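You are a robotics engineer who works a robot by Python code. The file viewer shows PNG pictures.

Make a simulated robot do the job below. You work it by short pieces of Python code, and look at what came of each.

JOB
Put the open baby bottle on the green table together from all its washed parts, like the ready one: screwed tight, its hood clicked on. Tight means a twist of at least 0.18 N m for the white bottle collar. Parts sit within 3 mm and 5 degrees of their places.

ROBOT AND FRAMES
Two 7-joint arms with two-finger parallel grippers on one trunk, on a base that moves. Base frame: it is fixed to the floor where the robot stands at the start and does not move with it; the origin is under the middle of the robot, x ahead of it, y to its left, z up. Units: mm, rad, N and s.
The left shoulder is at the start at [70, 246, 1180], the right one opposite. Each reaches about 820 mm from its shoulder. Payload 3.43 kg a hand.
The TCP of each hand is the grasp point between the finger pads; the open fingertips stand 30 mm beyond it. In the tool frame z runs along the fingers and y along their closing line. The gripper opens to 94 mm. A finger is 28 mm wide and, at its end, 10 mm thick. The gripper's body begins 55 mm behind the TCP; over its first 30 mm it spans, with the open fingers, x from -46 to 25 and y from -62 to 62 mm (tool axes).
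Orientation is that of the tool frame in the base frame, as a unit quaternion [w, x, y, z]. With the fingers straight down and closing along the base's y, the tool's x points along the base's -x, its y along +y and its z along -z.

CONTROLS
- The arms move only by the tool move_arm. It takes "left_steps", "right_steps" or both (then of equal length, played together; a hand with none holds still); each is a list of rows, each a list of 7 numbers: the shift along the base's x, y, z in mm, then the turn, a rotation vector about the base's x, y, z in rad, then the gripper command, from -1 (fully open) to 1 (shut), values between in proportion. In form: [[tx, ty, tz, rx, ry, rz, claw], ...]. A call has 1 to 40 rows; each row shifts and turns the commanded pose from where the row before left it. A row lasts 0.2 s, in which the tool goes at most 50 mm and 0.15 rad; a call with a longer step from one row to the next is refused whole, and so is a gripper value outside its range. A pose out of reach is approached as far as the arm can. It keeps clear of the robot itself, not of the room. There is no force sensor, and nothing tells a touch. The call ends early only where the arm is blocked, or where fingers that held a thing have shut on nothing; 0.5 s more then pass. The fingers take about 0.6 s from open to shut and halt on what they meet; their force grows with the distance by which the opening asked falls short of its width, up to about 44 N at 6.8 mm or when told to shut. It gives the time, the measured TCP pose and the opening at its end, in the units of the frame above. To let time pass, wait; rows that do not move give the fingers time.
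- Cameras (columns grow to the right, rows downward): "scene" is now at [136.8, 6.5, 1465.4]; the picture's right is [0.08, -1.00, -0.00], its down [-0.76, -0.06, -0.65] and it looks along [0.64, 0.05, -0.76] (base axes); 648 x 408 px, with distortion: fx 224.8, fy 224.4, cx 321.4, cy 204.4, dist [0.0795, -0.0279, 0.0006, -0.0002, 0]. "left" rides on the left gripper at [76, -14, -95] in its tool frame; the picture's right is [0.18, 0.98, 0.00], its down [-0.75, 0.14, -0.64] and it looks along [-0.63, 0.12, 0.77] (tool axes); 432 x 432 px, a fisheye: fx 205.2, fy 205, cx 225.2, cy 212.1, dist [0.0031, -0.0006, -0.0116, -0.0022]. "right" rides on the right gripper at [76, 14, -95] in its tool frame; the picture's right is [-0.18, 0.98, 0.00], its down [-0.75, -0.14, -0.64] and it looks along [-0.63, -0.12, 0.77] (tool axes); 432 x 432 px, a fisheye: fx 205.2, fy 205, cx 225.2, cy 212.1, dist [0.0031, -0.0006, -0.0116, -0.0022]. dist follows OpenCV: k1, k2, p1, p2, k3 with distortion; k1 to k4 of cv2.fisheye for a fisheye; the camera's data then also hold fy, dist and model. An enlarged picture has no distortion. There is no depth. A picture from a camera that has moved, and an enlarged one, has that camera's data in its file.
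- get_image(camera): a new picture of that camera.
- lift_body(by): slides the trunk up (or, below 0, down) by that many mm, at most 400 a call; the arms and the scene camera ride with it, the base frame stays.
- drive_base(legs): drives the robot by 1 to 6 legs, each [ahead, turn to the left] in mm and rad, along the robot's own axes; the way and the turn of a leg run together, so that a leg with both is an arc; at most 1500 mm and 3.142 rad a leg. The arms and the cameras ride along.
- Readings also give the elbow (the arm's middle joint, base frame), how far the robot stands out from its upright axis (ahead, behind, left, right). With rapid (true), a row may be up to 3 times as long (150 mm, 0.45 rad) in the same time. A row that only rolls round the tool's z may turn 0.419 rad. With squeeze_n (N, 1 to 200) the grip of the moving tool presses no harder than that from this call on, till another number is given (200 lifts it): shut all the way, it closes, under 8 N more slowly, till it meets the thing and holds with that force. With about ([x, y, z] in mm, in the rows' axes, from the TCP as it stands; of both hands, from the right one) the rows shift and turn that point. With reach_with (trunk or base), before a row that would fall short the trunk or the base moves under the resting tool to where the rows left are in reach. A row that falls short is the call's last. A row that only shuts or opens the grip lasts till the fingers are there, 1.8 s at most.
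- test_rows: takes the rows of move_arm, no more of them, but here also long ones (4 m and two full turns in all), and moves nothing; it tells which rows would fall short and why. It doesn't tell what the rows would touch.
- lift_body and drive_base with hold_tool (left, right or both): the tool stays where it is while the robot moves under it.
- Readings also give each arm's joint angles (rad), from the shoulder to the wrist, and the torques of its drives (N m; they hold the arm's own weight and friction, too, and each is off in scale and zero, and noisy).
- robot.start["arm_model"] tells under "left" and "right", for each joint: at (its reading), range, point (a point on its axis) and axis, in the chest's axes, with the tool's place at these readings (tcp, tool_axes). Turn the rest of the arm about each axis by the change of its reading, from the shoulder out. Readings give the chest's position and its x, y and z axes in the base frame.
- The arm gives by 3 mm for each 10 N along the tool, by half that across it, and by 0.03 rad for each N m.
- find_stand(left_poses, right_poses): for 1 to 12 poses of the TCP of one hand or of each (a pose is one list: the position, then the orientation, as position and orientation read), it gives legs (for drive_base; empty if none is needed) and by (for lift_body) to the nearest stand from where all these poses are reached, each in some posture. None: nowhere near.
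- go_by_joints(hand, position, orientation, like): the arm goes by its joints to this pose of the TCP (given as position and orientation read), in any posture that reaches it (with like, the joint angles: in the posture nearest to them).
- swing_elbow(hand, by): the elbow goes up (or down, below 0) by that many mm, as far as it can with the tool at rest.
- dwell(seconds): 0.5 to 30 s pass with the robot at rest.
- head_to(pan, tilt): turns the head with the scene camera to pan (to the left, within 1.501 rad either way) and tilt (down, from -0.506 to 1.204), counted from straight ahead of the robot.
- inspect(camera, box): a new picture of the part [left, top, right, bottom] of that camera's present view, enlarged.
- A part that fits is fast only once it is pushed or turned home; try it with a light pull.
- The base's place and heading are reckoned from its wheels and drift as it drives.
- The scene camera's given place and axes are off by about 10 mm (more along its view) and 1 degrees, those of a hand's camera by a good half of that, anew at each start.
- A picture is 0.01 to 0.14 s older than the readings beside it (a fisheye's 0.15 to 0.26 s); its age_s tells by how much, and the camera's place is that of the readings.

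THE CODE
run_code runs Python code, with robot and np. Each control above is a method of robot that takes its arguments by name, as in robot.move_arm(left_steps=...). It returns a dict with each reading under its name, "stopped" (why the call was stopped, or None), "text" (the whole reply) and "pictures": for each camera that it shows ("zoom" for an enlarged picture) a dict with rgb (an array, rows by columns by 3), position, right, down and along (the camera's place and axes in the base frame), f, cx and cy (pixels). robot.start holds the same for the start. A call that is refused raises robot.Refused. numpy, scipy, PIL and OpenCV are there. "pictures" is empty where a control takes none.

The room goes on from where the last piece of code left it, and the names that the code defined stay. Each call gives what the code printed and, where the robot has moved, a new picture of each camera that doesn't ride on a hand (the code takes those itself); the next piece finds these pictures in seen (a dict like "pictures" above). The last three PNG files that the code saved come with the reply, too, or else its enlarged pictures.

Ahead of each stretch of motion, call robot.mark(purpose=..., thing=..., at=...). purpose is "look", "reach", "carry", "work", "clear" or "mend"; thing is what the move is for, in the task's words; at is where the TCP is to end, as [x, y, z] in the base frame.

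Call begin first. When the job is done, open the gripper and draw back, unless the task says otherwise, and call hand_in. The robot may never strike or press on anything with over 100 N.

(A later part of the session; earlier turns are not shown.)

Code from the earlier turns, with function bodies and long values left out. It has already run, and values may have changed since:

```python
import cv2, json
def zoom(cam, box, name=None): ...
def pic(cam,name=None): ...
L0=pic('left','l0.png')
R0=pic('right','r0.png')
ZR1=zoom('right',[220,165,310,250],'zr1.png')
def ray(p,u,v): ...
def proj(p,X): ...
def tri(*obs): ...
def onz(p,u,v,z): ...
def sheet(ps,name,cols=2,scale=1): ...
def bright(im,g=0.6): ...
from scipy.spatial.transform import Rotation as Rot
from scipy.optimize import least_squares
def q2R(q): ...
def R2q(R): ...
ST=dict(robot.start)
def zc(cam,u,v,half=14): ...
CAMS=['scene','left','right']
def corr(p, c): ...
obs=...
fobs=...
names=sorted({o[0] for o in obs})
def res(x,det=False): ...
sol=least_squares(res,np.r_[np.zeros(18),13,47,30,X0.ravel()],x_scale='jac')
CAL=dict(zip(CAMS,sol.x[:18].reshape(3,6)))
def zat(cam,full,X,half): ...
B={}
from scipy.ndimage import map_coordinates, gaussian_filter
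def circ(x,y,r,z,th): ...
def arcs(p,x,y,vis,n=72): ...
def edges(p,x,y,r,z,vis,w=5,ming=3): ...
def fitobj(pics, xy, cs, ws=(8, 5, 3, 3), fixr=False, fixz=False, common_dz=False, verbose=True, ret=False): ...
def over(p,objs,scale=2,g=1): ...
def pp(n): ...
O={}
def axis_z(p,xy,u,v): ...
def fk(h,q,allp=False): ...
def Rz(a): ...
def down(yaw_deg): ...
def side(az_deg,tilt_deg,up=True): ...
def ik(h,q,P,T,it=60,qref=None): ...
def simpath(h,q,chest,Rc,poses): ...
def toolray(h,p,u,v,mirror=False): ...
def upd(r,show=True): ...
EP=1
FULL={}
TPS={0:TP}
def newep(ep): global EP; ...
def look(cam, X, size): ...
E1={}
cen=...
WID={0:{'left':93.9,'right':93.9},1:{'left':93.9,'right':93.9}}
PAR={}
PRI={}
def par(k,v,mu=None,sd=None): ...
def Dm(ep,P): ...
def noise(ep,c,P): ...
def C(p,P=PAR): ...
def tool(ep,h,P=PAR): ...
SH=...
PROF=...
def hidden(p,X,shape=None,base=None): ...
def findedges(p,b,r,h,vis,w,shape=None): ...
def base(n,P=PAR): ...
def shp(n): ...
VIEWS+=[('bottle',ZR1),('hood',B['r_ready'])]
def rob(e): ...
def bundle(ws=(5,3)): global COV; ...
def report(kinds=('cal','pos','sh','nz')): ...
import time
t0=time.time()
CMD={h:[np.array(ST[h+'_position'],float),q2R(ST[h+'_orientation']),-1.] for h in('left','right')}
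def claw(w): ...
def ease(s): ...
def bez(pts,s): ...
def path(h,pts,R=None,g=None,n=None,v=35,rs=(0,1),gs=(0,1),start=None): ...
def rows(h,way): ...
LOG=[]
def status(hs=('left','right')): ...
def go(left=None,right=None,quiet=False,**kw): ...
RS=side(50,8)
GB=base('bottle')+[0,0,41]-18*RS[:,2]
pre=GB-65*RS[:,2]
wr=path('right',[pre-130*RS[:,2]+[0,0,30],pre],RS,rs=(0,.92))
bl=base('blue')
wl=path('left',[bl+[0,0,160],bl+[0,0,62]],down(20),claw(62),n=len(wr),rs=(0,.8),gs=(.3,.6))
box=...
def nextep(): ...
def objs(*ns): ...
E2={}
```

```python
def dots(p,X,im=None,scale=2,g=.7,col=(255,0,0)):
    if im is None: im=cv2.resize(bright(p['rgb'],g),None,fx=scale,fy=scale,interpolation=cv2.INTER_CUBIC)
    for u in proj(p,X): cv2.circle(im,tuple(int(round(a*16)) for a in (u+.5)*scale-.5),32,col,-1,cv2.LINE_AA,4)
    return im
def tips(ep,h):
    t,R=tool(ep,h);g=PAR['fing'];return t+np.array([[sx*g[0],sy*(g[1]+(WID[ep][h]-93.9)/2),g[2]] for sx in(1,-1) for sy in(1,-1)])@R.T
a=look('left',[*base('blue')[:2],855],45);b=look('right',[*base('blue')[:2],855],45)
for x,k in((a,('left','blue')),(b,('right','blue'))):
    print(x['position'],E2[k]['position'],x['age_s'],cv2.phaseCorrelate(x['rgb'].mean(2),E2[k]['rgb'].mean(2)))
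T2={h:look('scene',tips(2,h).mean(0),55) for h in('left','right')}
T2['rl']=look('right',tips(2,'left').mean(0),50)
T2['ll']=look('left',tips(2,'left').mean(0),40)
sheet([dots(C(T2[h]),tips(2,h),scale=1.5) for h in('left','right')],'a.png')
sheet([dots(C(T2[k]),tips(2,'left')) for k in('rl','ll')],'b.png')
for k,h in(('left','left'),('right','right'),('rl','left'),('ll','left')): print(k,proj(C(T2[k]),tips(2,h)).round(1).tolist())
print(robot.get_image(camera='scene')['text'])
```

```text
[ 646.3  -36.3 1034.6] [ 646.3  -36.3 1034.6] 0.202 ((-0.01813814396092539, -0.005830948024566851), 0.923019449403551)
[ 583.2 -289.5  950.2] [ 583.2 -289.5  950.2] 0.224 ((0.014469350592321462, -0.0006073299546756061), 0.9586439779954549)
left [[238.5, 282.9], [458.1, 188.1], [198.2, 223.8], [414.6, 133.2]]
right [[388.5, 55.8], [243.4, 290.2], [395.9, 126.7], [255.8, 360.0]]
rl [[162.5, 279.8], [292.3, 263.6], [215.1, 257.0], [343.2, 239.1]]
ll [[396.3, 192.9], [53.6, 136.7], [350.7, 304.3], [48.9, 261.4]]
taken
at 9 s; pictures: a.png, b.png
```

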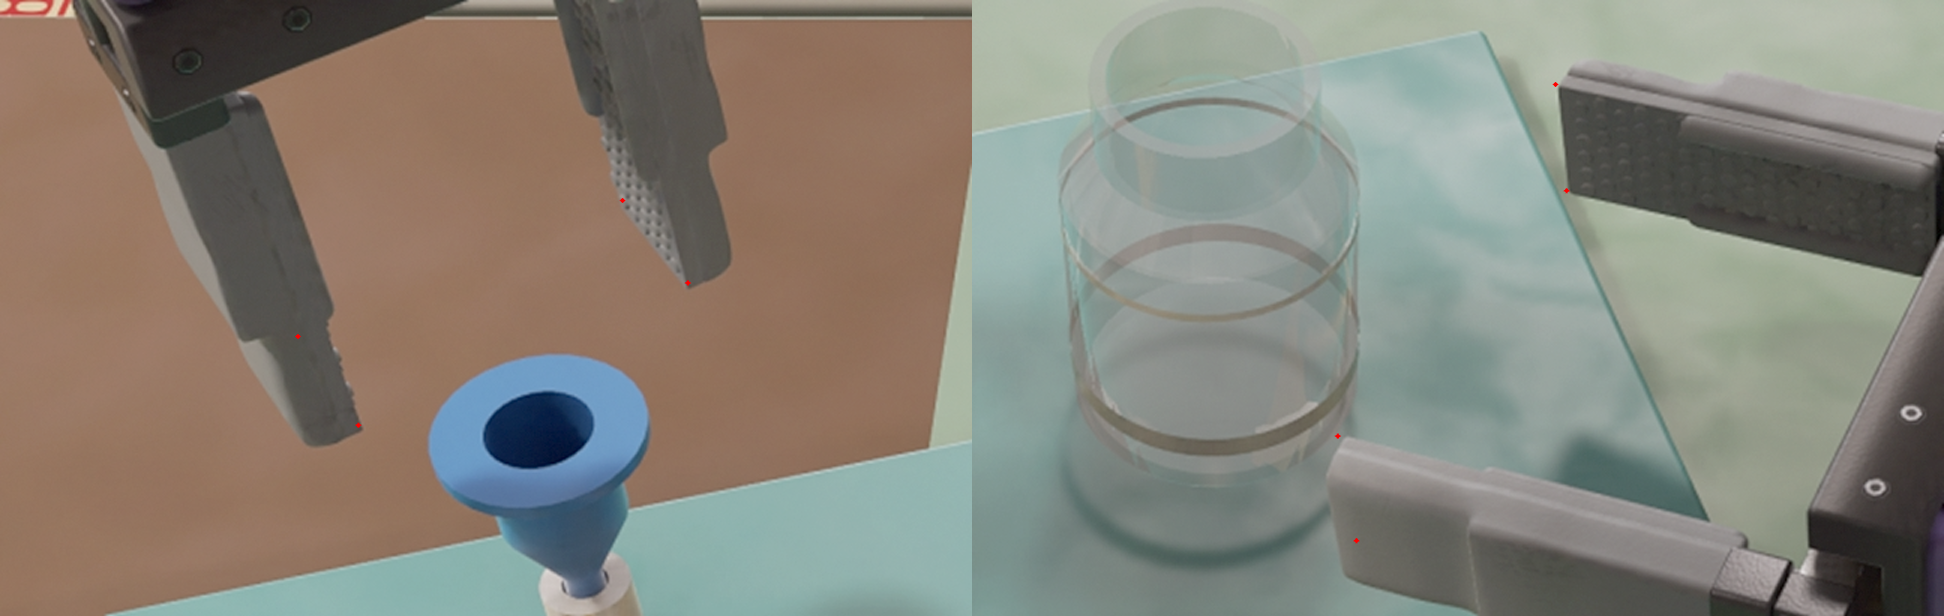

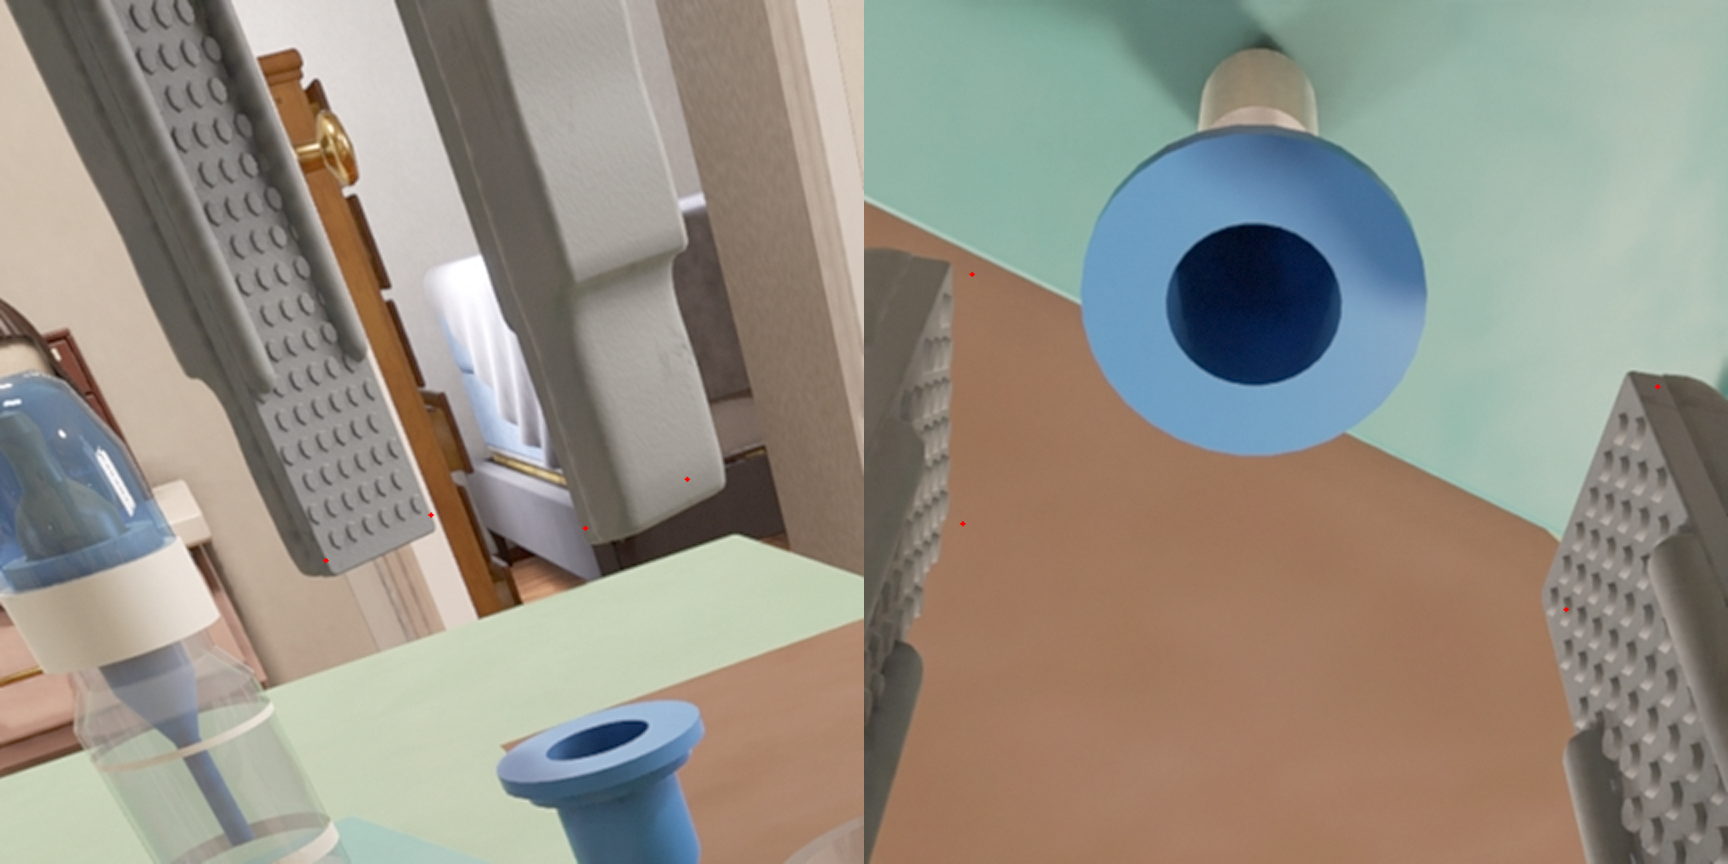

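```python
for h,ps in(('left',[L0,E1['left','blue'],E2['left','blue']]),('right',[R0,E1['right','blue'],E2['right','blue']])):
    for p in ps:
        t,R=TPS[p['ep']][h];print(h,p['ep'],(R.T@(p['position']-t)).round(2),(R.T@p['right']).round(4),(R.T@p['along']).round(4))
print(TPS[2],ST['left_orientation'])
for a_,b_ in((L0,FULL['left']),(R0,FULL['right'])):
    print(cv2.phaseCorrelate(a_['rgb'][275:330,70:360].mean(2),b_['rgb'][275:330,70:360].mean(2)))
```

```text
left 0 [ 75.4 -13.5 -94.9] [0.1837 0.983  0.0009] [-0.632   0.1174  0.7661]
left 1 [ 77.03 -13.5  -95.3 ] [0.1845 0.9828 0.0008] [-0.632   0.118   0.7659]
left 2 [ 75.38 -15.81 -93.29] [0.185  0.9828 0.0003] [-0.631   0.1185  0.7667]
right 0 [ 78.18  14.75 -94.33] [-0.1838  0.9829  0.0013] [-0.6299 -0.1188  0.7674]
right 1 [ 76.26  15.88 -94.05] [-0.1861  0.9826 -0.0009] [-0.6308 -0.1187  0.7668]
right 2 [ 76.79  14.54 -95.16] [-0.1829  0.9832 -0.0001] [-0.6328 -0.1176  0.7653]
{'left': (array([712. ,   4.1, 941.4]), array([[-0.9401, -0.3408,  0.0023],
       [-0.3408,  0.9401, -0.0016],
       [-0.0016, -0.0023, -1.    ]])), 'right': (array([ 626.3, -216. ,  861.3]), array([[ 0.0856,  0.7646,  0.6389],
       [ 0.1036, -0.6446,  0.7575],
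       [ 0.9909,  0.0013, -0.1344]]))} [0.001, -0.173, 0.985, -0.001]
((0.1707946011367767, 0.09273768530991688), 0.2341416455707062)
((0.13651729582204553, 0.07669090925326572), 0.450982612475448)
at 9 s; pictures: none, as the robot has not moved
```

```python
def orth(r,a):
    a=np.array(a)/np.linalg.norm(a);r=np.array(r)-a*(a@np.array(r));r/=np.linalg.norm(r);return np.stack([r,np.cross(a,r),a],1)
MOUNT={'left':(np.array([76.,-14,-95]),orth([.1844,.9828,.0005],[-.6315,.118,.7663])),'right':(np.array([76.,14,-95]),orth([-.1844,.9828,.0005],[-.6315,-.118,.7663]))}
def C(p,P=PAR):
    q=dict(p)
    if p['cam']!='scene':
        t,R=TPS[p['ep']][p['cam']];m,M=MOUNT[p['cam']]
        q['position']=t+R@m;q['right'],q['down'],q['along']=(R@M).T
    q=corr(q,P['cal',p['cam']]);R,t=noise(p['ep'],p['cam'],P)
    q['position']=R@q['position']+t
    for k in('right','down','along'):q[k]=R@q[k]
    return q
def addnz(ep):
    for c in CAMS:
        k=('nz',ep,c);par(k,PAR.get(k,np.zeros(6)),np.zeros(6),[.001]*3+[.7]*3 if c=='scene' else [.002]*3+[.8]*3)
for e in(0,1,2): addnz(e)
fobs+=[('left',1,1,T2['left'],363/1.5,430/1.5,1.5),('left',1,-1,T2['left'],690/1.5,289/1.5,1.5),('left',-1,-1,T2['left'],623/1.5,206/1.5,1.5),
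('right',1,1,T2['right'],(1558-972)/1.5,86/1.5,1.5),('right',-1,1,T2['right'],(1569-972)/1.5,193/1.5,1.5),('right',1,-1,T2['right'],(1341-972)/1.5,436/1.5,2),
('left',1,1,T2['rl'],332/2,574/2,1.5),('left',-1,1,T2['rl'],436/2,529/2,1),('left',1,-1,T2['rl'],593/2,543/2,1.5),
('left',1,1,T2['ll'],(1631-864)/2,372/2,1),('left',1,-1,T2['ll'],(951-864)/2,261/2,1),('left',-1,1,T2['ll'],(1541-864)/2,595/2,1)]
bundle((6,))
VIEWS+=[(k[1],p) for k,p in E2.items()]+[('peg',E2[c,'blue']) for c in('right','scene')]
SH['blue'][0][2]='all'
bundle((8,4,2.5));report()
sheet([over(C(p),objs(k[1]),1) for k,p in E2.items() if k[0]!='scene'],'a.png',4)
for h in('left','right'):
  for p in ([L0,R0][h=='right'],E1[h,'blue'],E2[h,'blue']):
    t,R=tool(p['ep'],h);print(h,p['ep'],(R.T@(p['position']-t)).round(2))
  print('true-cmd',tool(2,h)[0]-CMD[h][0],Rot.from_matrix(tool(2,h)[1]@CMD[h][1].T).as_rotvec())
```

```text
w 6 cost 448.6 4202
w 8 cost 961.5 6244
w 4 cost 474.4 6254
w 2.5 cost 332.2 6208
('cal', 'scene') [-0.01    0.0094 -0.0025  0.7833  9.4203  8.3429] [0.   0.   0.   0.81 0.69 1.01]
('cal', 'left') [-0.0045 -0.0039  0.0099  0.1984 -1.3965 12.2758] [0.   0.   0.   0.21 0.33 0.44]
('cal', 'right') [ 0.0047 -0.0029  0.0011  0.5969 -3.1094  1.6608] [0.   0.   0.   0.25 0.34 0.49]
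drift [-1.53  0.72  0.01] [0.69 0.84 0.  ]
fing [13.73 48.26 29.53] [0.1  0.11 0.41]
('sh', 'collar') [15.05 24.02 21.48 24.   26.49 19.   26.45 -0.  ] 
('sh', 'teat') [20.49  3.14] 
('sh', 'green') [ 8.47 20.97 20.44 11.99] 
('sh', 'blue') [20.48  0.   10.37 -0.  ] 
('sh', 'peg') [ 9.03 -0.    9.11 26.04] 
('sh', 'bottle') [20.95 85.1  17.91 85.1  20.85 68.99] 
('sh', 'hood') [25.39  0.  ] 
mat [809.76] [0.59]
('pos', 'collar') [630.23  50.48  -0.  ] [0.48 0.5  0.  ]
('pos', 'teat') [645.34 -55.71   0.  ] [0.44 0.43 0.  ]
('pos', 'green') [707.77 124.03  -0.  ] [0.56 0.6  0.  ]
('pos', 'blue') [714.73   3.07  69.02] [0.49 0.48 0.13]
('pos', 'peg') [714.81   3.06  -0.  ] [0.5  0.49 0.  ]
('pos', 'bottle') [ 679.1  -154.78    0.  ] [0.44 0.42 0.  ]
('pos', 'hood') [611.1 247.6   0. ] [0.63 0.73 0.  ]
('nz', 0, 'scene') [ 0.      0.0005  0.0003  0.2705 -0.1731 -0.0929] 
('nz', 0, 'left') [ 0.0004  0.0005 -0.0008  0.3844  0.5587 -0.36  ] 
('nz', 1, 'scene') [ 0.0004  0.0006 -0.0001  0.2007  0.104   0.0364] 
('nz', 1, 'left') [ 0.0003 -0.0012 -0.0002 -0.2519  0.3725  1.7078] 
('nz', 1, 'right') [ 0.0015  0.0005 -0.0006  1.2395 -0.0953 -0.7915] 
('nz', 0, 'right') [-0.0012  0.001  -0.0001 -0.7474 -0.3279 -0.7062] 
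('nz', 2, 'scene') [ 0.     -0.0001  0.0002 -0.4765  0.1608 -0.0476] 
('nz', 2, 'left') [ 0.0005  0.0003 -0.0003  0.1075  0.2936 -0.1387] 
('nz', 2, 'right') [-0.0018  0.0006  0.0012 -0.7369 -0.9162  0.4389] 
left 0 [ 73.52 -17.5  -95.23]
left 1 [ 76.57 -13.72 -93.68]
left 2 [ 75.59 -16.01 -93.42]
true-cmd [-0.8994  0.8994  0.3294] [-0.0011 -0.002  -0.0016]
right 0 [ 77.24  12.37 -94.98]
right 1 [ 77.56  15.63 -94.74]
right 2 [ 76.33  14.48 -94.08]
true-cmd [ 0.4014 -0.0386 -0.7929] [ 0.001  -0.0035 -0.0011]
at 9 s; pictures: a.png
```

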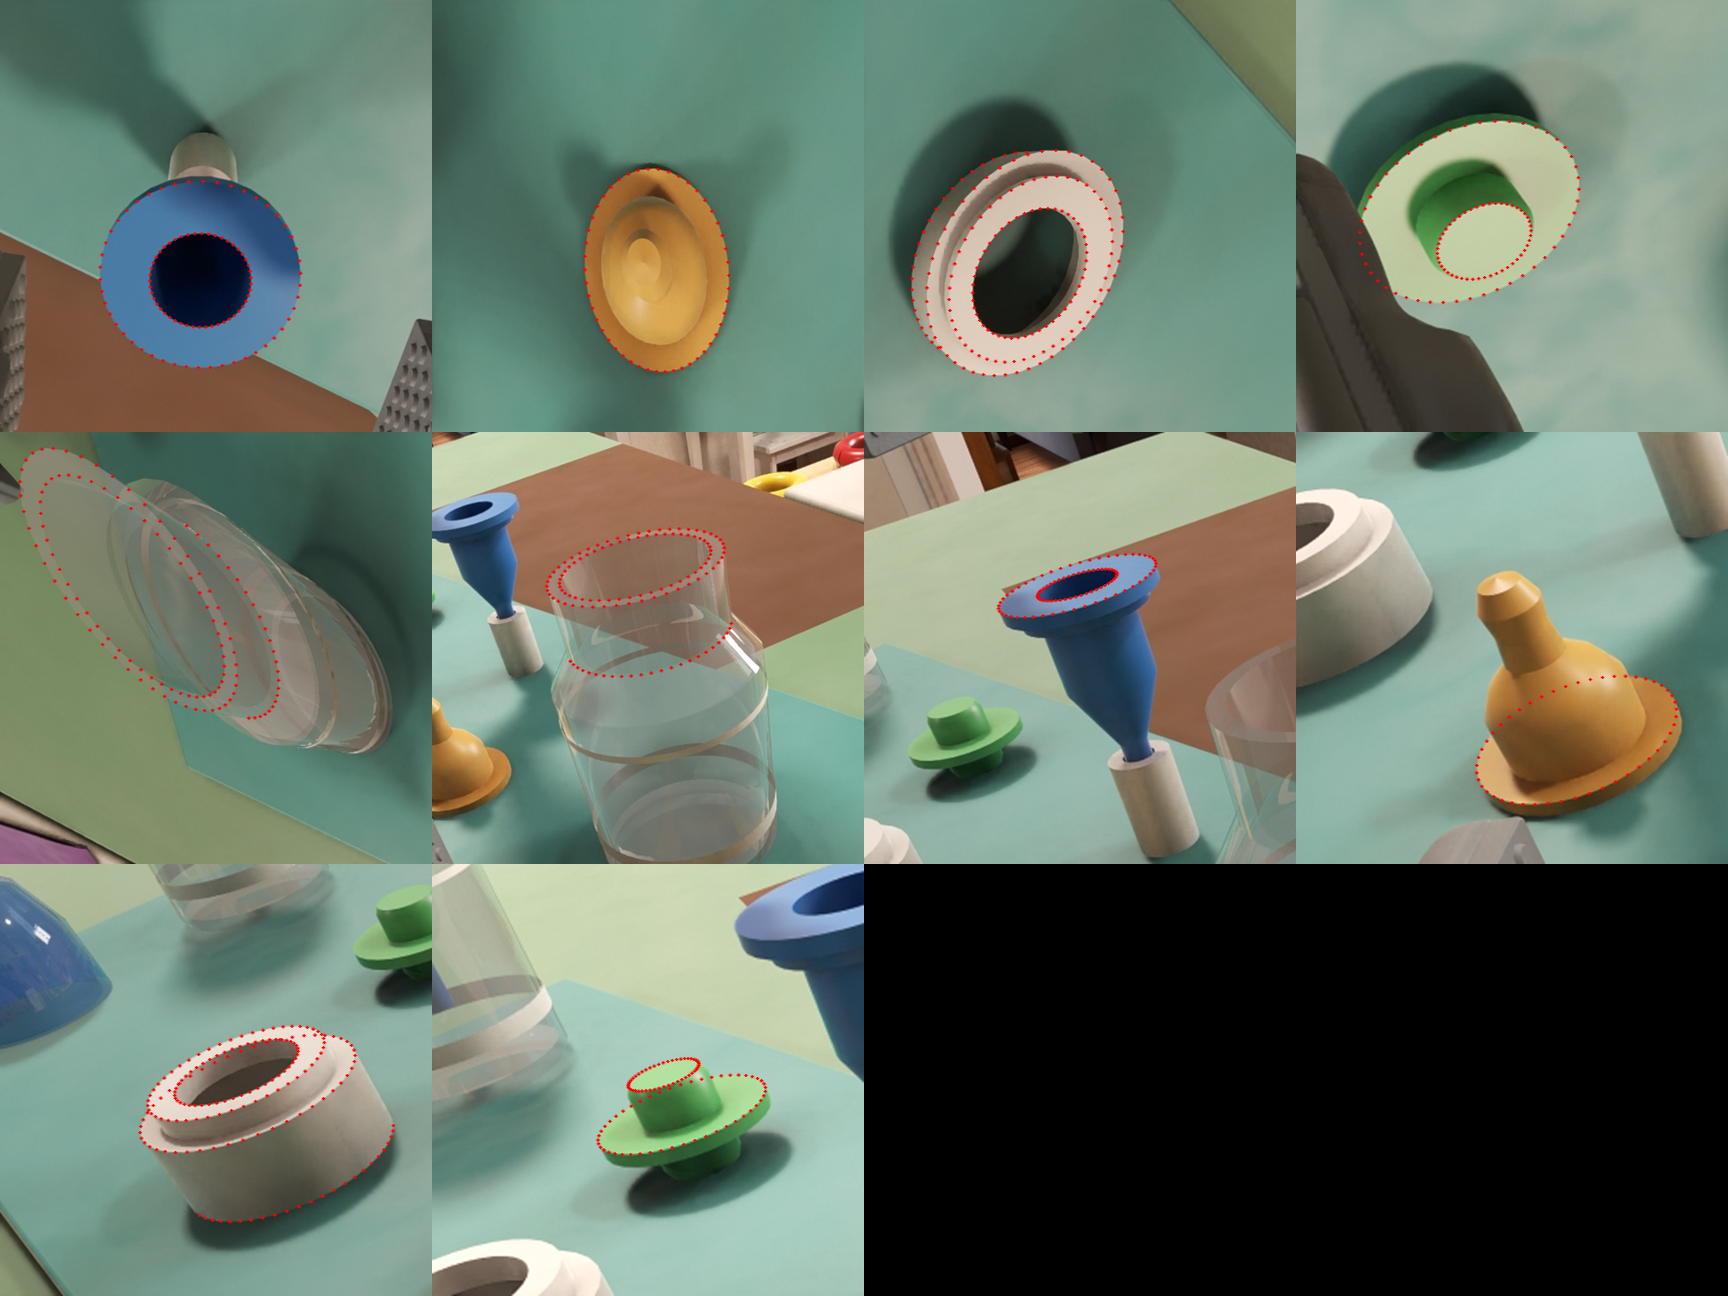

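```python
def hull(n,ps,maskf,zs):
    b=base(n);out=[];th=np.linspace(0,6.283,90)
    Ms=[(C(p),gaussian_filter(maskf(p['rgb'].astype(float)).astype(float),.7)) for p in ps]
    for z in zs:
        best=0
        for r_ in np.arange(.5,30,.1):
            X=circ(b[0],b[1],r_,b[2]+z,th)
            if all((map_coordinates(M,proj(q,X).T[::-1],order=1,cval=1)>.4).mean()>.97 for q,M in Ms): best=r_
            elif best>0 and r_>best+3: break
        out.append((float(z),round(float(best),1)))
    return out
print('teat',hull('teat',[E2['right','teat'],E1['right','teat']],lambda I:I[...,0]>I[...,1]*1.05,np.arange(0,41,2)))
print('blue',hull('blue',[E2['right','blue']],lambda I:I[...,2]>I[...,1]*1.12,np.r_[np.arange(0,-12,-1),np.arange(-12,-44,-4)]))
print('green',hull('green',[E2['right','green']],lambda I:I[...,1]>I[...,2]*1.25,np.arange(0,23,1.5)))
hz=look('right',[*base('hood')[:2],835],40);hz2=look('left',[*base('hood')[:2],835],40);rz=look('right',[698,262,890],85)
print('hood',hull('hood',[hz,E1['scene','hood'],E1['left','hood']],lambda I:cv2.dilate((I[...,2]>I[...,1]*1.03).astype(np.uint8),np.ones((2,2))),np.arange(0,52,3)))
sheet([hz,hz2,rz,look('right',base('blue')-[0,0,8],25)],'a.png',2,1.6)
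```

```text
teat [(0.0, 19.9), (2.0, 20.3), (4.0, 19.5), (6.0, 17.3), (8.0, 15.6), (10.0, 14.5), (12.0, 14.1), (14.0, 13.5), (16.0, 12.3), (18.0, 10.9), (20.0, 8.6), (22.0, 6.3), (24.0, 5.5), (26.0, 5.2), (28.0, 5.0), (30.0, 5.3), (32.0, 5.7), (34.0, 5.5), (36.0, 4.5), (38.0, 1.9), (40.0, 0.0)]
blue [(0.0, 19.5), (-1.0, 20.1), (-2.0, 19.8), (-3.0, 19.8), (-4.0, 18.5), (-5.0, 17.1), (-6.0, 16.2), (-7.0, 14.1), (-8.0, 12.8), (-9.0, 12.1), (-10.0, 12.1), (-11.0, 12.0), (-12.0, 12.0), (-16.0, 12.0), (-20.0, 11.7), (-24.0, 11.6), (-28.0, 9.4), (-32.0, 7.4), (-36.0, 5.3), (-40.0, 3.6)]
green [(0.0, 8.9), (1.5, 9.9), (3.0, 10.0), (4.5, 11.5), (6.0, 14.2), (7.5, 17.3), (9.0, 20.3), (10.5, 20.4), (12.0, 20.3), (13.5, 16.1), (15.0, 12.6), (16.5, 7.3), (18.0, 9.7), (19.5, 6.7), (21.0, 8.2), (22.5, 2.8)]
hood [(0.0, 22.5), (3.0, 22.7), (6.0, 22.5), (9.0, 22.5), (12.0, 22.4), (15.0, 24.1), (18.0, 23.5), (21.0, 13.9), (24.0, 22.2), (27.0, 21.1), (30.0, 20.0), (33.0, 19.1), (36.0, 17.4), (39.0, 10.6), (42.0, 3.7), (45.0, 0.0), (48.0, 0.0), (51.0, 0.0)]
at 9 s; pictures: a.png
```

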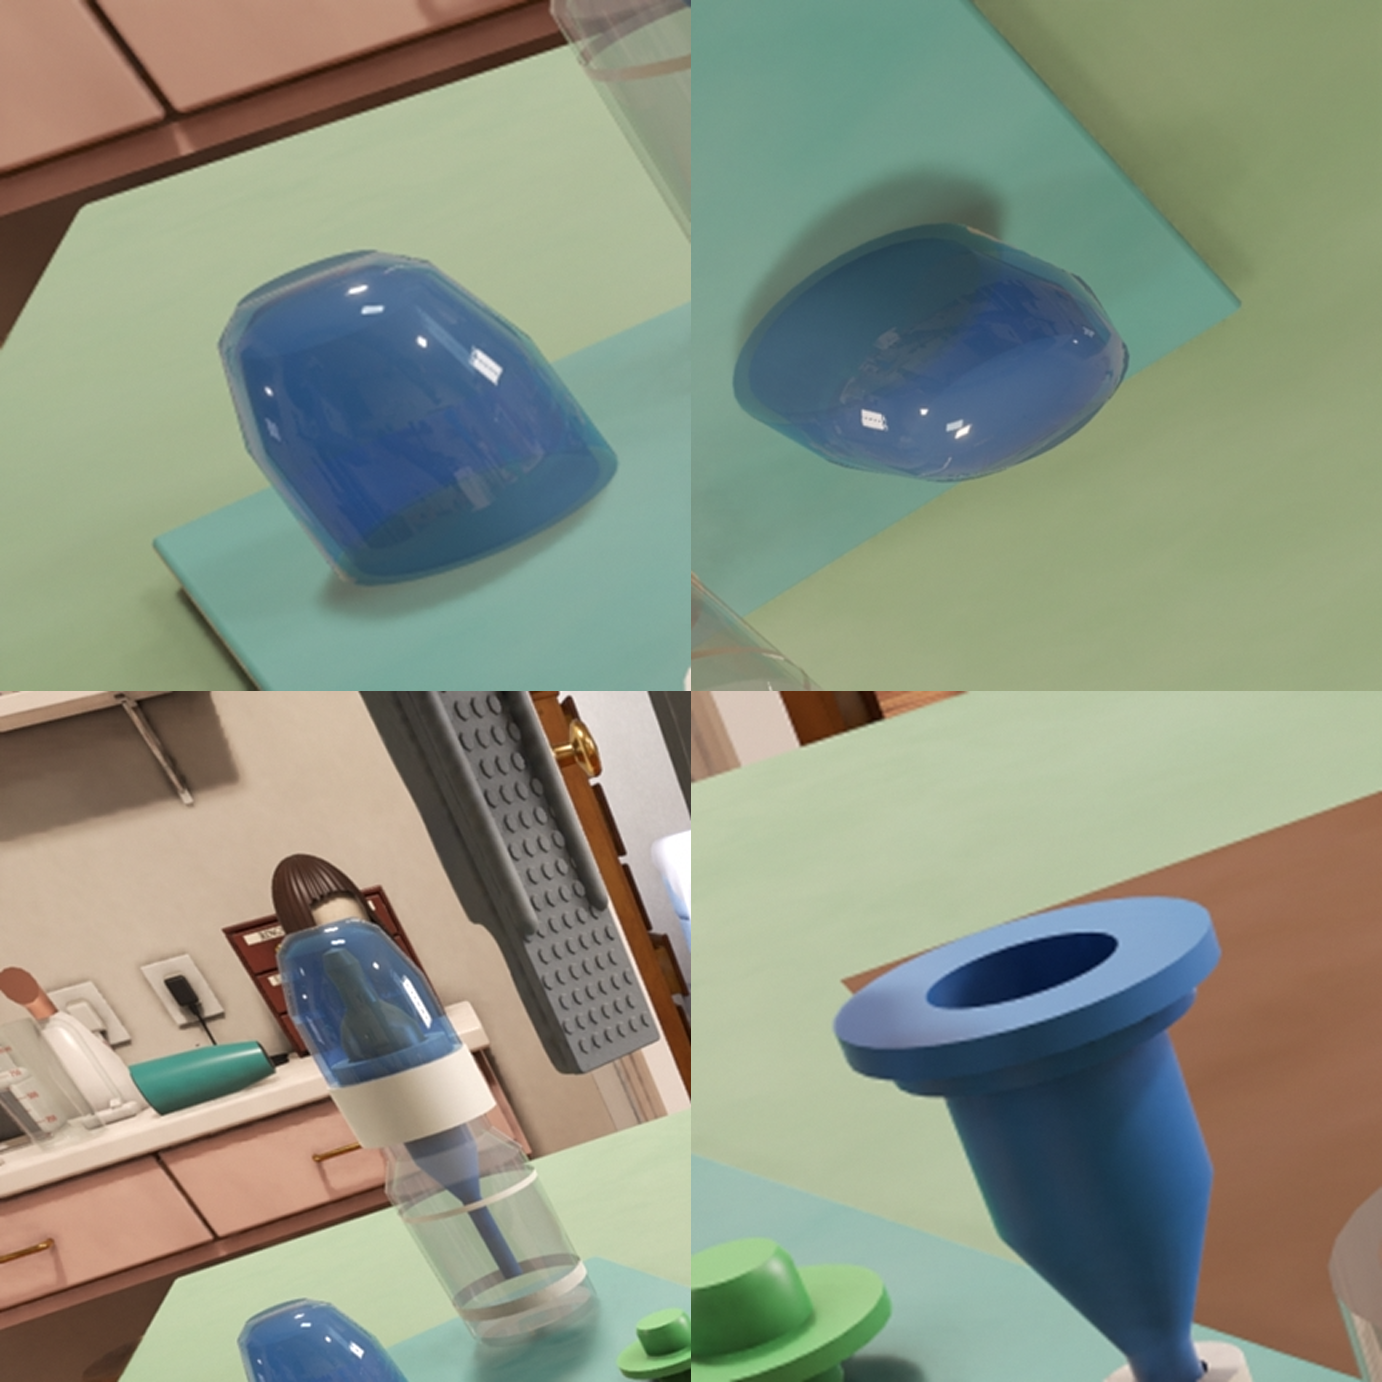

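```python
OFF={h:tool(2,h)[0]-CMD[h][0] for h in('left','right')}
GB=base('bottle')+[0,0,41.5]-17*RS[:,2]
GL=base('blue')+[0,0,30-5.8]
robot.mark(purpose='reach',thing='blue vent tube (left hand) and open baby bottle (right hand)',at=GL.tolist())
go(left=path('left',[GL-OFF['left']+[0,0,20],GL-OFF['left']],n=6),right=path('right',[GB-OFF['right']],n=6))
def addlooks(lst,show=True,ws=(8,4,2.5)):
    D={}
    for c,n_,z,s in lst:
        try: D[c,n_]=look(c,base(n_)+[0,0,z],s)
        except robot.Refused as e: print(c,n_,e)
    return D
nextep();addnz(EP)
D=addlooks([('left','blue',0,38),('left','collar',12,38),('left','teat',10,32),('right','bottle',78,30),('right','blue',0,45),('right','collar',12,38),('right','teat',10,32)])
def localise(D,free=(),ws=(10,5,2.5),verbose=True):
    # pose noise of this epoch's cameras, and the places of the parts in free
    keys=sorted({('nz',p['ep'],p['cam']) for p in D.values()})+[('pos',n) for n in free]
    sz=np.cumsum([0]+[len(PAR[k]) for k in keys])
    for w in ws:
        EE=[]
        for (c,n_),p in D.items():
            q=C(p);rz=PAR['sh',shp(n_)].reshape(-1,2)
            EE.append((n_,p,rz,[e for e in [(i,)+findedges(q,base(n_),*rz[i],SH[shp(n_)][i][2],w,shp(n_)) for i in range(len(rz))] if len(e[1])>3]))
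        def f(x,det=False):
            for k,a,b in zip(keys,sz,sz[1:]): PAR[k]=x[a:b].copy()
            out=[(PAR[k]-PRI[k][0])/PRI[k][1]*.7 for k in keys]
            for n_,p,rz,E in EE:
                q=C(p);b=base(n_);e=[((proj(q,circ(b[0],b[1],rz[i,0],b[2]+rz[i,1],th))-U)*N).sum(1) for i,th,U,N in E];out+=e
                if det and e: print('  ',p['cam'],n_,len(np.concatenate(e)),np.median(abs(np.concatenate(e))).round(2),end=';')
            return np.concatenate(out)
        s=least_squares(f,np.concatenate([PAR[k] for k in keys]),loss='cauchy',f_scale=1. if w<6 else 3.,x_scale='jac')
        f(s.x,verbose and w==ws[-1])
    if verbose:
        print()
        for h in('left','right'):
            if ('nz',EP,h) in keys:
                t,R=tool(EP,h);print(h,'true',t.round(2),'true-cmd',(t-CMD[h][0]).round(2),Rot.from_matrix(R@CMD[h][1].T).as_rotvec().round(4))
        for n_ in free: print(n_,base(n_).round(2))
def show(D,name='a.png',cols=4,extra=()): sheet([over(C(p),objs(k[1]),1) for k,p in D.items()]+list(extra),name,cols)
localise(D)
for h,n_,z in(('left','blue',0),('right','bottle',41.5)):
    t,R=tool(EP,h);print(n_,'in tool',R.T@(base(n_)+[0,0,z]-t))
show(D,extra=[FULL['right']])
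```

```text
t 10.9 chest [83.9, -14.3, 1081.5]
left [716.5, 2.7, 902.0] err [ 0.9  0.5 -0.7] [-0.002 -0.002 -0.001] w 61.6 
   q [2.321, 0.138, 0.206, 1.379, 0.017, -1.148, 1.213] tq [16.12, -0.31, 1.65, -6.17, -0.1, 0.11, 0.03]
right [668.1, -169.0, 853.3] err [ 0.2 -1.4 -1.1] [ 0.003 -0.004 -0.002] w 93.9 
   q [1.293, 0.492, 1.384, 1.365, 0.55, -0.407, 0.969] tq [16.89, -0.58, 5.6, 1.73, 0.27, -0.46, 0.01]
   left blue 138 0.18;   left collar 231 0.22;   left teat 72 0.19;   right bottle 161 0.25;   right blue 109 0.24;   right collar 228 0.22;   right teat 13 0.46;
left true [715.1    3.12 904.26] true-cmd [-0.53  0.96  1.6 ] [-0.0009 -0.0013 -0.0018]
right true [ 665.99 -170.08  853.13] true-cmd [-1.89 -2.45 -1.3 ] [ 0.0013 -0.004   0.0007]
blue in tool [ 0.3882  0.1038 25.4707]
bottle in tool [ 0.8868  0.2157 20.2158]
at 11 s; pictures: scene, a.png
```

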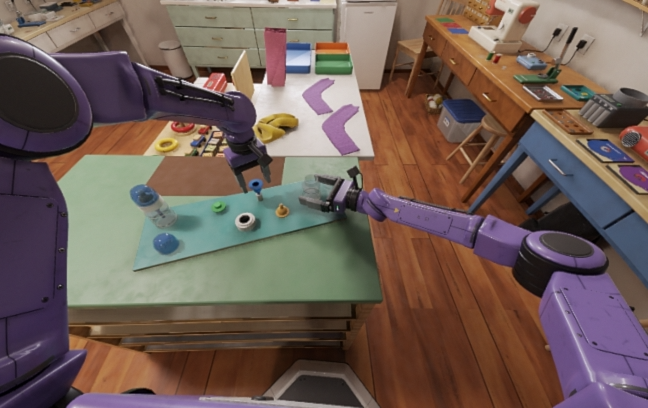

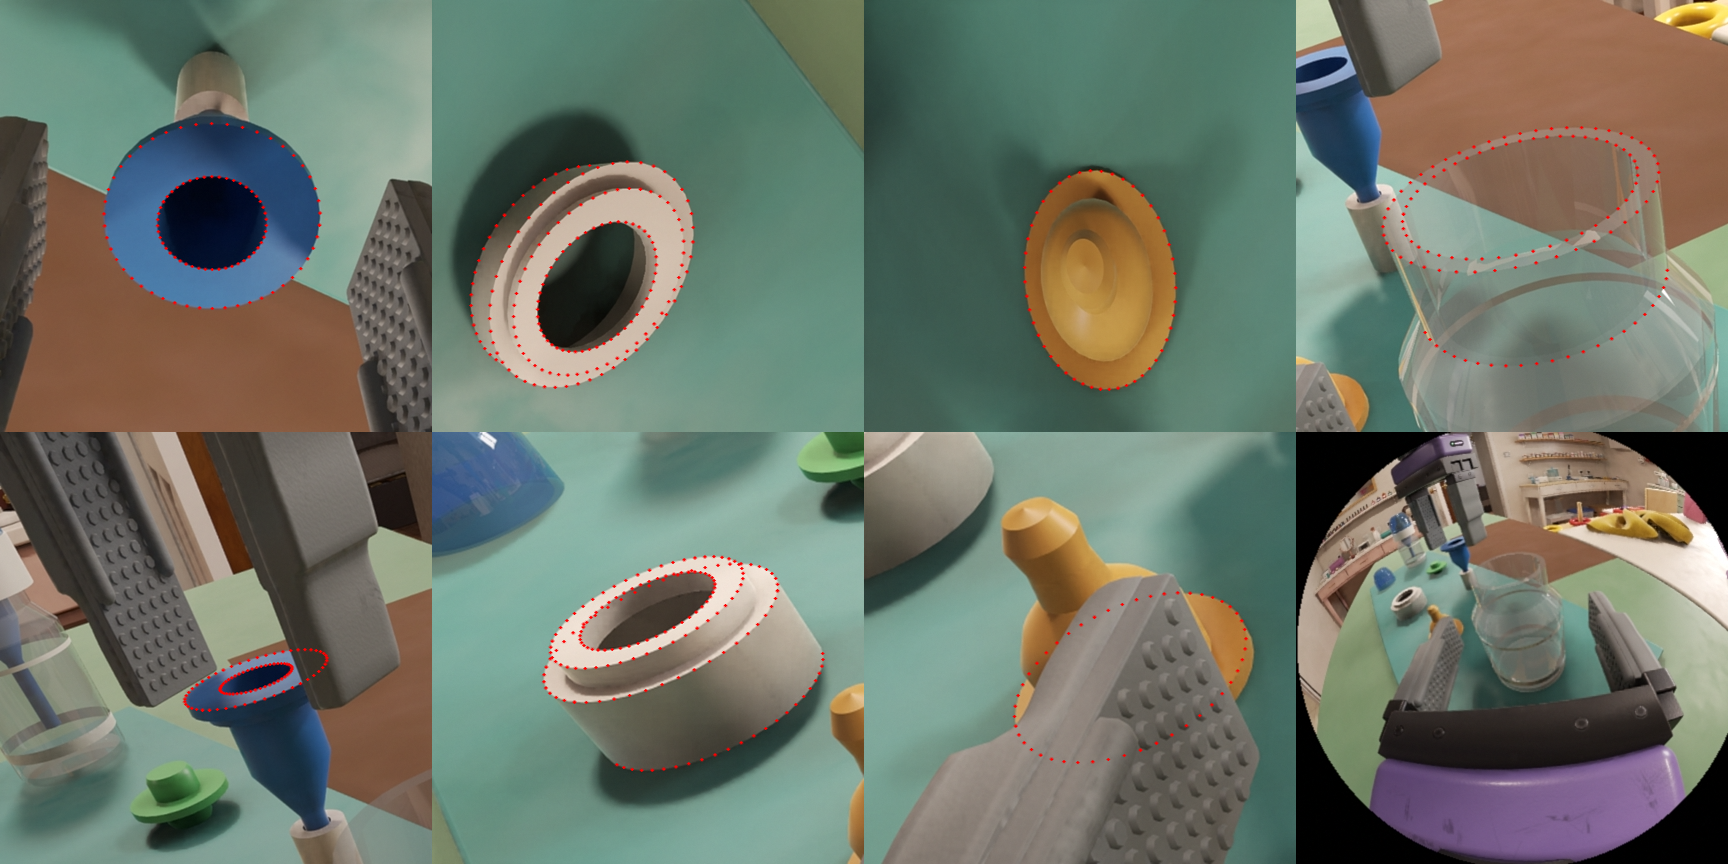

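```python
nextep();addnz(EP)
D=addlooks([('left','blue',0,38),('left','collar',12,38),('left','teat',10,32),('right','bottle',78,30),('right','blue',0,45),('right','collar',12,38),('right','green',10,32)])
localise(D)
for h,n_,z in(('left','blue',0),('right','bottle',41.5)):
    t,R=tool(EP,h);print(n_,'in tool',R.T@(base(n_)+[0,0,z]-t))
r=robot.get_image(camera='left');print({k:v for k,v in r.items() if k!='pictures'})
```

```text
left blue 138 0.2;   left collar 235 0.22;   left teat 72 0.18;   right bottle 159 0.24;   right blue 110 0.26;   right collar 228 0.22;   right green 68 0.19;
left true [715.09   3.12 904.27] true-cmd [-0.54  0.96  1.61] [-0.001  -0.0015 -0.0019]
right true [ 665.98 -170.1   853.14] true-cmd [-1.9  -2.47 -1.28] [ 0.0013 -0.0039  0.0006]
blue in tool [ 0.3824  0.1031 25.4817]
bottle in tool [ 0.8766  0.2053 20.2414]
{'stopped': None, 'text': 'taken', 'taken': ''}
at 11 s; pictures: 131_zoom.png, 132_zoom.png, 133_zoom.png
```

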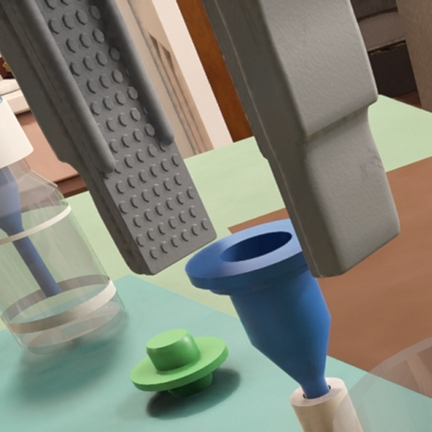

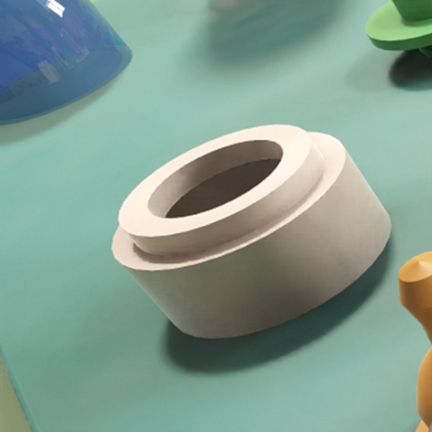

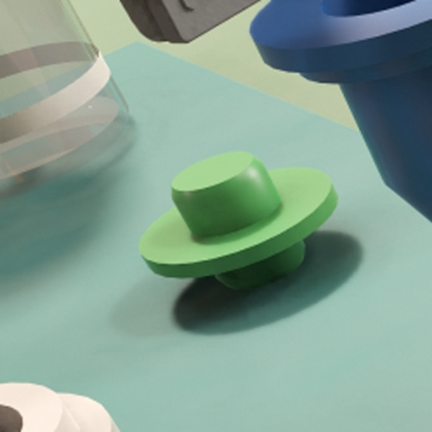

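```python
def hold(h,g=None,n=1): return [[CMD[h][0],CMD[h][1],CMD[h][2] if g is None else g]]*n
robot.mark(purpose='reach',thing='open baby bottle',at=GB.tolist())
go(right=hold('right',1.),squeeze_n=35)
robot.mark(purpose='reach',thing='blue vent tube',at=GL.tolist())
go(left=hold('left',1.),squeeze_n=10)
nextep();addnz(EP)
def clone(n,new,pos=None,sd=(5,5,5)): par(('pos',new),PAR['pos',n].copy() if pos is None else np.array(pos)-[0,0,PAR['mat'][0]],None,sd)
clone('bottle','bottle#h',sd=(5,5,.3));clone('blue','blue#g')
D=addlooks([('left','blue#g',0,38),('left','collar',12,38),('left','teat',10,32),('left','green',10,32),('right','bottle#h',78,30),('right','blue#g',0,45),('right','collar',12,38),('right','green',10,32)])
localise(D,free=['bottle#h','blue#g'])
for h,n_,z in(('left','blue#g',0),('right','bottle#h',41.5)):
    t,R=tool(EP,h);print(n_,'in tool',R.T@(base(n_)+[0,0,z]-t))
show(D)
```

```text
t 12.2 chest [83.7, -14.4, 1081.5]
right [668.0, -169.1, 853.0] err [ 0.1 -1.5 -1.4] [ 0.001 -0.003 -0.   ] w 54.5 
   q [1.293, 0.492, 1.384, 1.363, 0.55, -0.407, 0.969] tq [17.28, -1.23, 5.07, 1.2, 0.28, -0.56, 0.09]
t 14.3 chest [83.7, -14.4, 1081.5]
left [716.2, 2.8, 903.3] err [0.6 0.6 0.6] [-0.002 -0.002 -0.001] w 38.8 
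   q [2.321, 0.138, 0.206, 1.377, 0.019, -1.152, 1.213] tq [15.48, 0.27, 1.95, -6.66, -0.04, 0.03, 0.03]
   left blue#g 117 0.53;   left collar 235 0.23;   left teat 72 0.23;   left green 112 0.23;   right bottle#h 156 0.25;   right blue#g 59 0.29;   right collar 227 0.23;   right green 68 0.22;
left true [714.94   2.59 903.84] true-cmd [-0.69  0.42  1.18] [-0.0024 -0.0029 -0.002 ]
right true [ 668.36 -166.95  852.67] true-cmd [ 0.49  0.68 -1.75] [ 0.002  -0.0027 -0.0025]
bottle#h [ 678.97 -154.46  809.47]
blue#g [715.06   2.48 878.82]
blue#g in tool [-0.0258 -0.065  25.0214]
bottle#h in tool [ 0.5478  0.0532 16.469 ]
at 14 s; pictures: scene, a.png
```

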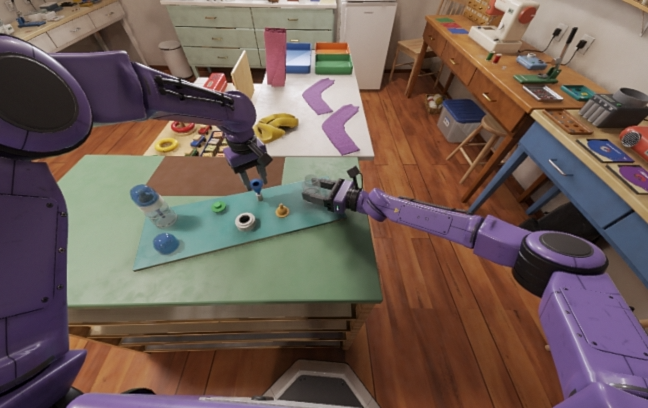

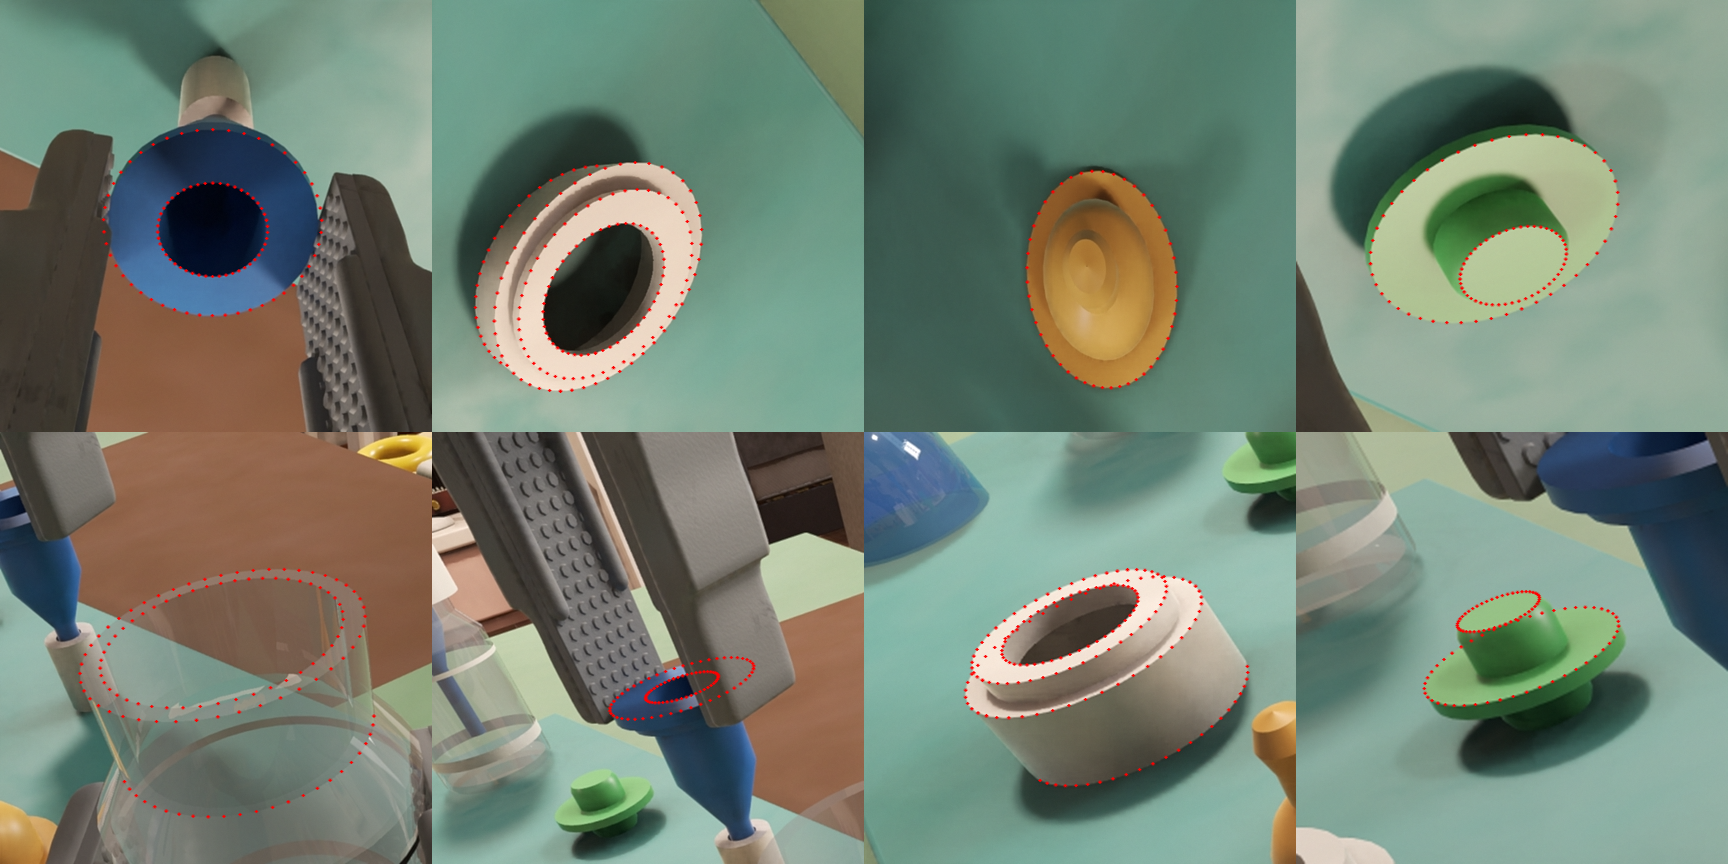

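```python
def curve(pts,rads):
    pts=[np.array(p,float) for p in pts];out=[pts[0]]
    for a,b,c,(r1,r2) in zip(pts,pts[1:],pts[2:],rads):
        u=b+(a-b)*min(1,r1/np.linalg.norm(a-b));v=b+(c-b)*min(1,r2/np.linalg.norm(c-b))
        out+=[bez([u,b,v],s) for s in np.linspace(0,1,30)]
    return np.array(out+[pts[-1]])
def along(h,Cv,R=None,g=None,n=None,v=40,rs=(0,1),gs=(0,1),rv=None):
    P0,R0,g0=CMD[h];R=R0 if R is None else R;g=g0 if g is None else g
    L=np.r_[0,np.cumsum(np.linalg.norm(np.diff(Cv,axis=0),axis=1))]
    if rv is None: rv=Rot.from_matrix(R@R0.T).as_rotvec()
    if n is None: n=int(max(2,np.ceil(1.5*L[-1]/v),np.ceil(1.5*np.linalg.norm(rv)/(rs[1]-rs[0])/.145)))
    return [[np.array([np.interp(ease(s)*L[-1],L,Cv[:,i]) for i in range(3)]),Rot.from_rotvec(rv*ease((s-rs[0])/(rs[1]-rs[0]))).as_matrix()@R0,g0+(g-g0)*float(np.clip((s-gs[0])/(gs[1]-gs[0]),0,1))] for s in np.arange(1,n+1)/n]
def hop(h,P,ztop,r_up,r_dn,**kw):
    P0=CMD[h][0];d=np.linalg.norm((np.array(P)-P0)[:2])
    return along(h,curve([P0,[*P0[:2],ztop],[*P[:2],ztop],P],[(r_up,d*.5),(d*.5,r_dn)]),**kw)
def tiltR(t): return Rot.from_rotvec([t[0],t[1],0]).as_matrix()
def fit5(ps,shape,b,t=(0,0),ws=(10,5,2.5),cs=None,label=''):
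    # place and tilt of one part, the cameras taken as localised
    if cs is None: cs=[[r_,h,SH[shape][i][2]] for i,(r_,h) in enumerate(PAR['sh',shape].reshape(-1,2))]
    x=np.r_[b,t].astype(float);x0=x.copy();qs=[C(p) for p in ps]
    def loc(q,x):
        R=tiltR(x[3:]);k=dict(q);k['position']=R.T@(q['position']-x[:3])
        for a in('right','down','along'):k[a]=R.T@q[a]
        return k
    for w in ws:
        E=[]
        for j,q in enumerate(qs):
            for r_,h,vis in cs:
                th,U,N=edges(loc(q,x),0,0,r_,h,vis,w,2.5)
                if len(th):
                    ok=~hidden(q,circ(0,0,r_,h,th)@tiltR(x[3:]).T+x[:3],shape,x[:3])
                    if ok.sum()>3:E.append((j,r_,h,th[ok],U[ok],N[ok]))
        def f(x):
            ks=[loc(q,x) for q in qs]
            return np.concatenate([((proj(ks[j],circ(0,0,r_,h,th))-U)*N).sum(1) for j,r_,h,th,U,N in E]+[(x-x0)/[20,20,20,.2,.2]])
        s=least_squares(f,x,loss='cauchy',f_scale=1. if w<6 else 3.,x_scale='jac');x=s.x
    print(label or shape,'at',x[:3].round(2),'tilt deg',np.degrees(x[3:]).round(2),'med',np.median(abs(s.fun)).round(2),'n',[sum(len(e[3]) for e in E if e[0]==j) for j in range(len(qs))])
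    return x,[over(loc(q,x),[((0,0),cs)],1) for q in qs]
x,_=fit5([D['left','blue#g'],D['right','blue#g']],'blue',base('blue#g'))
RT=tool(EP,'right')
OFF['left']=np.array([-.7,.6,.9])
BT=base('bottle#h').copy();BT[2]=PAR['mat'][0]
P=BT+[0,0,85+4+25+11]
w=hop('left',P-OFF['left'],1020,75,45)
print([(p[2].round(),np.hypot(*(p-BT)[:2]).round()) for p,_,_ in w])
robot.mark(purpose='carry',thing='blue vent tube',at=(P-[0,0,10]).tolist())
go(left=w+[w[-1]])
def ep():
    nextep();addnz(EP)
    # start from what is known: the right hand rests, the left follows its command
    for h,(t,R) in(('right',RT),('left',(CMD['left'][0]+OFF['left'],TPS[EP]['left'][1]))):
        if np.linalg.norm(t-TPS[EP][h][0])<3: PAR['nz',EP,h][:]=np.r_[Rot.from_matrix(R@TPS[EP][h][1].T).as_rotvec(),t-TPS[EP][h][0]]
ep()
D=addlooks([('right','bottle#h',80,30),('right','collar',12,38),('right','green',10,32),('right','peg',13,25),('left','teat',10,32),('left','bottle#h',85,38),('scene','collar',12,38),('scene','teat',10,32),('scene','bottle#h',85,38)])
localise(D)
t,R=tool(EP,'left');b=t+R@[0,0,25]
x,ims=fit5([look(c,b,35) for c in CAMS],'blue',b);print('to bottle',x[:3]-BT,'in tool',R.T@(x[:3]-t))
show(D,extra=ims)
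```

```text
blue at [715.11   2.45 878.78] tilt deg [0.46 0.52] med 0.4 n [118, 60]
[(np.float64(909.0), np.float64(161.0)), (np.float64(926.0), np.float64(161.0)), (np.float64(952.0), np.float64(161.0)), (np.float64(983.0), np.float64(154.0)), (np.float64(1009.0), np.float64(129.0)), (np.float64(1020.0), np.float64(92.0)), (np.float64(1018.0), np.float64(53.0)), (np.float64(1008.0), np.float64(19.0)), (np.float64(983.0), np.float64(1.0)), (np.float64(957.0), np.float64(1.0)), (np.float64(940.0), np.float64(1.0)), (np.float64(934.0), np.float64(1.0))]
t 17.2 chest [83.4, -12.7, 1079.8]
left [678.3, -154.2, 933.9] err [-1.4  0.9  0. ] [-0.002 -0.002 -0.001] w 37.8 
   q [2.225, -0.176, 0.323, 1.066, 0.223, -1.37, 1.478] tq [16.69, 3.39, 0.62, -7.16, -0.03, 0.03, 0.15]
   right bottle#h 96 0.3;   right collar 227 0.25;   right green 44 0.18;   right peg 57 0.34;   left teat 59 0.15;   left bottle#h 70 0.63;   scene collar 230 0.27;   scene teat 59 0.51;   scene bottle#h 89 0.56;
left true [ 676.63 -154.67  935.47] true-cmd [-3.04  0.38  1.61] [-0.0063 -0.0025 -0.0075]
right true [ 668.28 -167.32  852.92] true-cmd [ 0.41  0.31 -1.5 ] [ 0.001  -0.004  -0.0029]
blue at [ 677.3  -154.6   909.17] tilt deg [0.07 0.45] med 0.55 n [80, 114, 79]
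to bottle [-1.6712 -0.1474 99.4032] in tool [-0.6485  0.0203 26.3066]
at 17 s; pictures: scene
```

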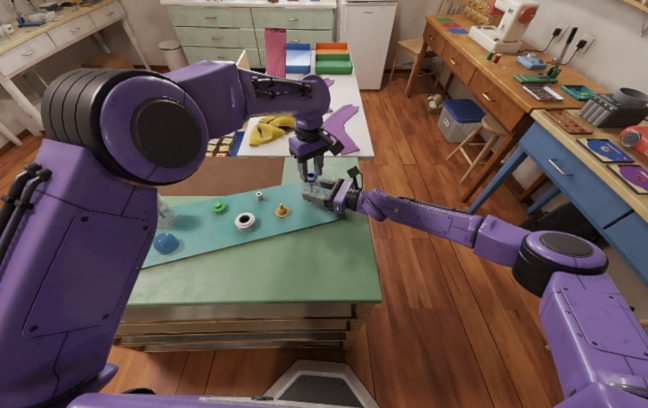

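```python
sheet(ims,'b.png',3,1.2)
sheet([over(C(p),objs(k[1]),1) for k,p in D.items() if k[0]!='scene'],'c.png',3)
tt=[look('right',tips(EP,'left').mean(0),35),look('scene',tips(EP,'left').mean(0),35)]
sheet([dots(C(p),tips(EP,'left'),scale=1.5) for p in tt],'d.png')
```

```text
at 17 s; pictures: c.png, d.png
```

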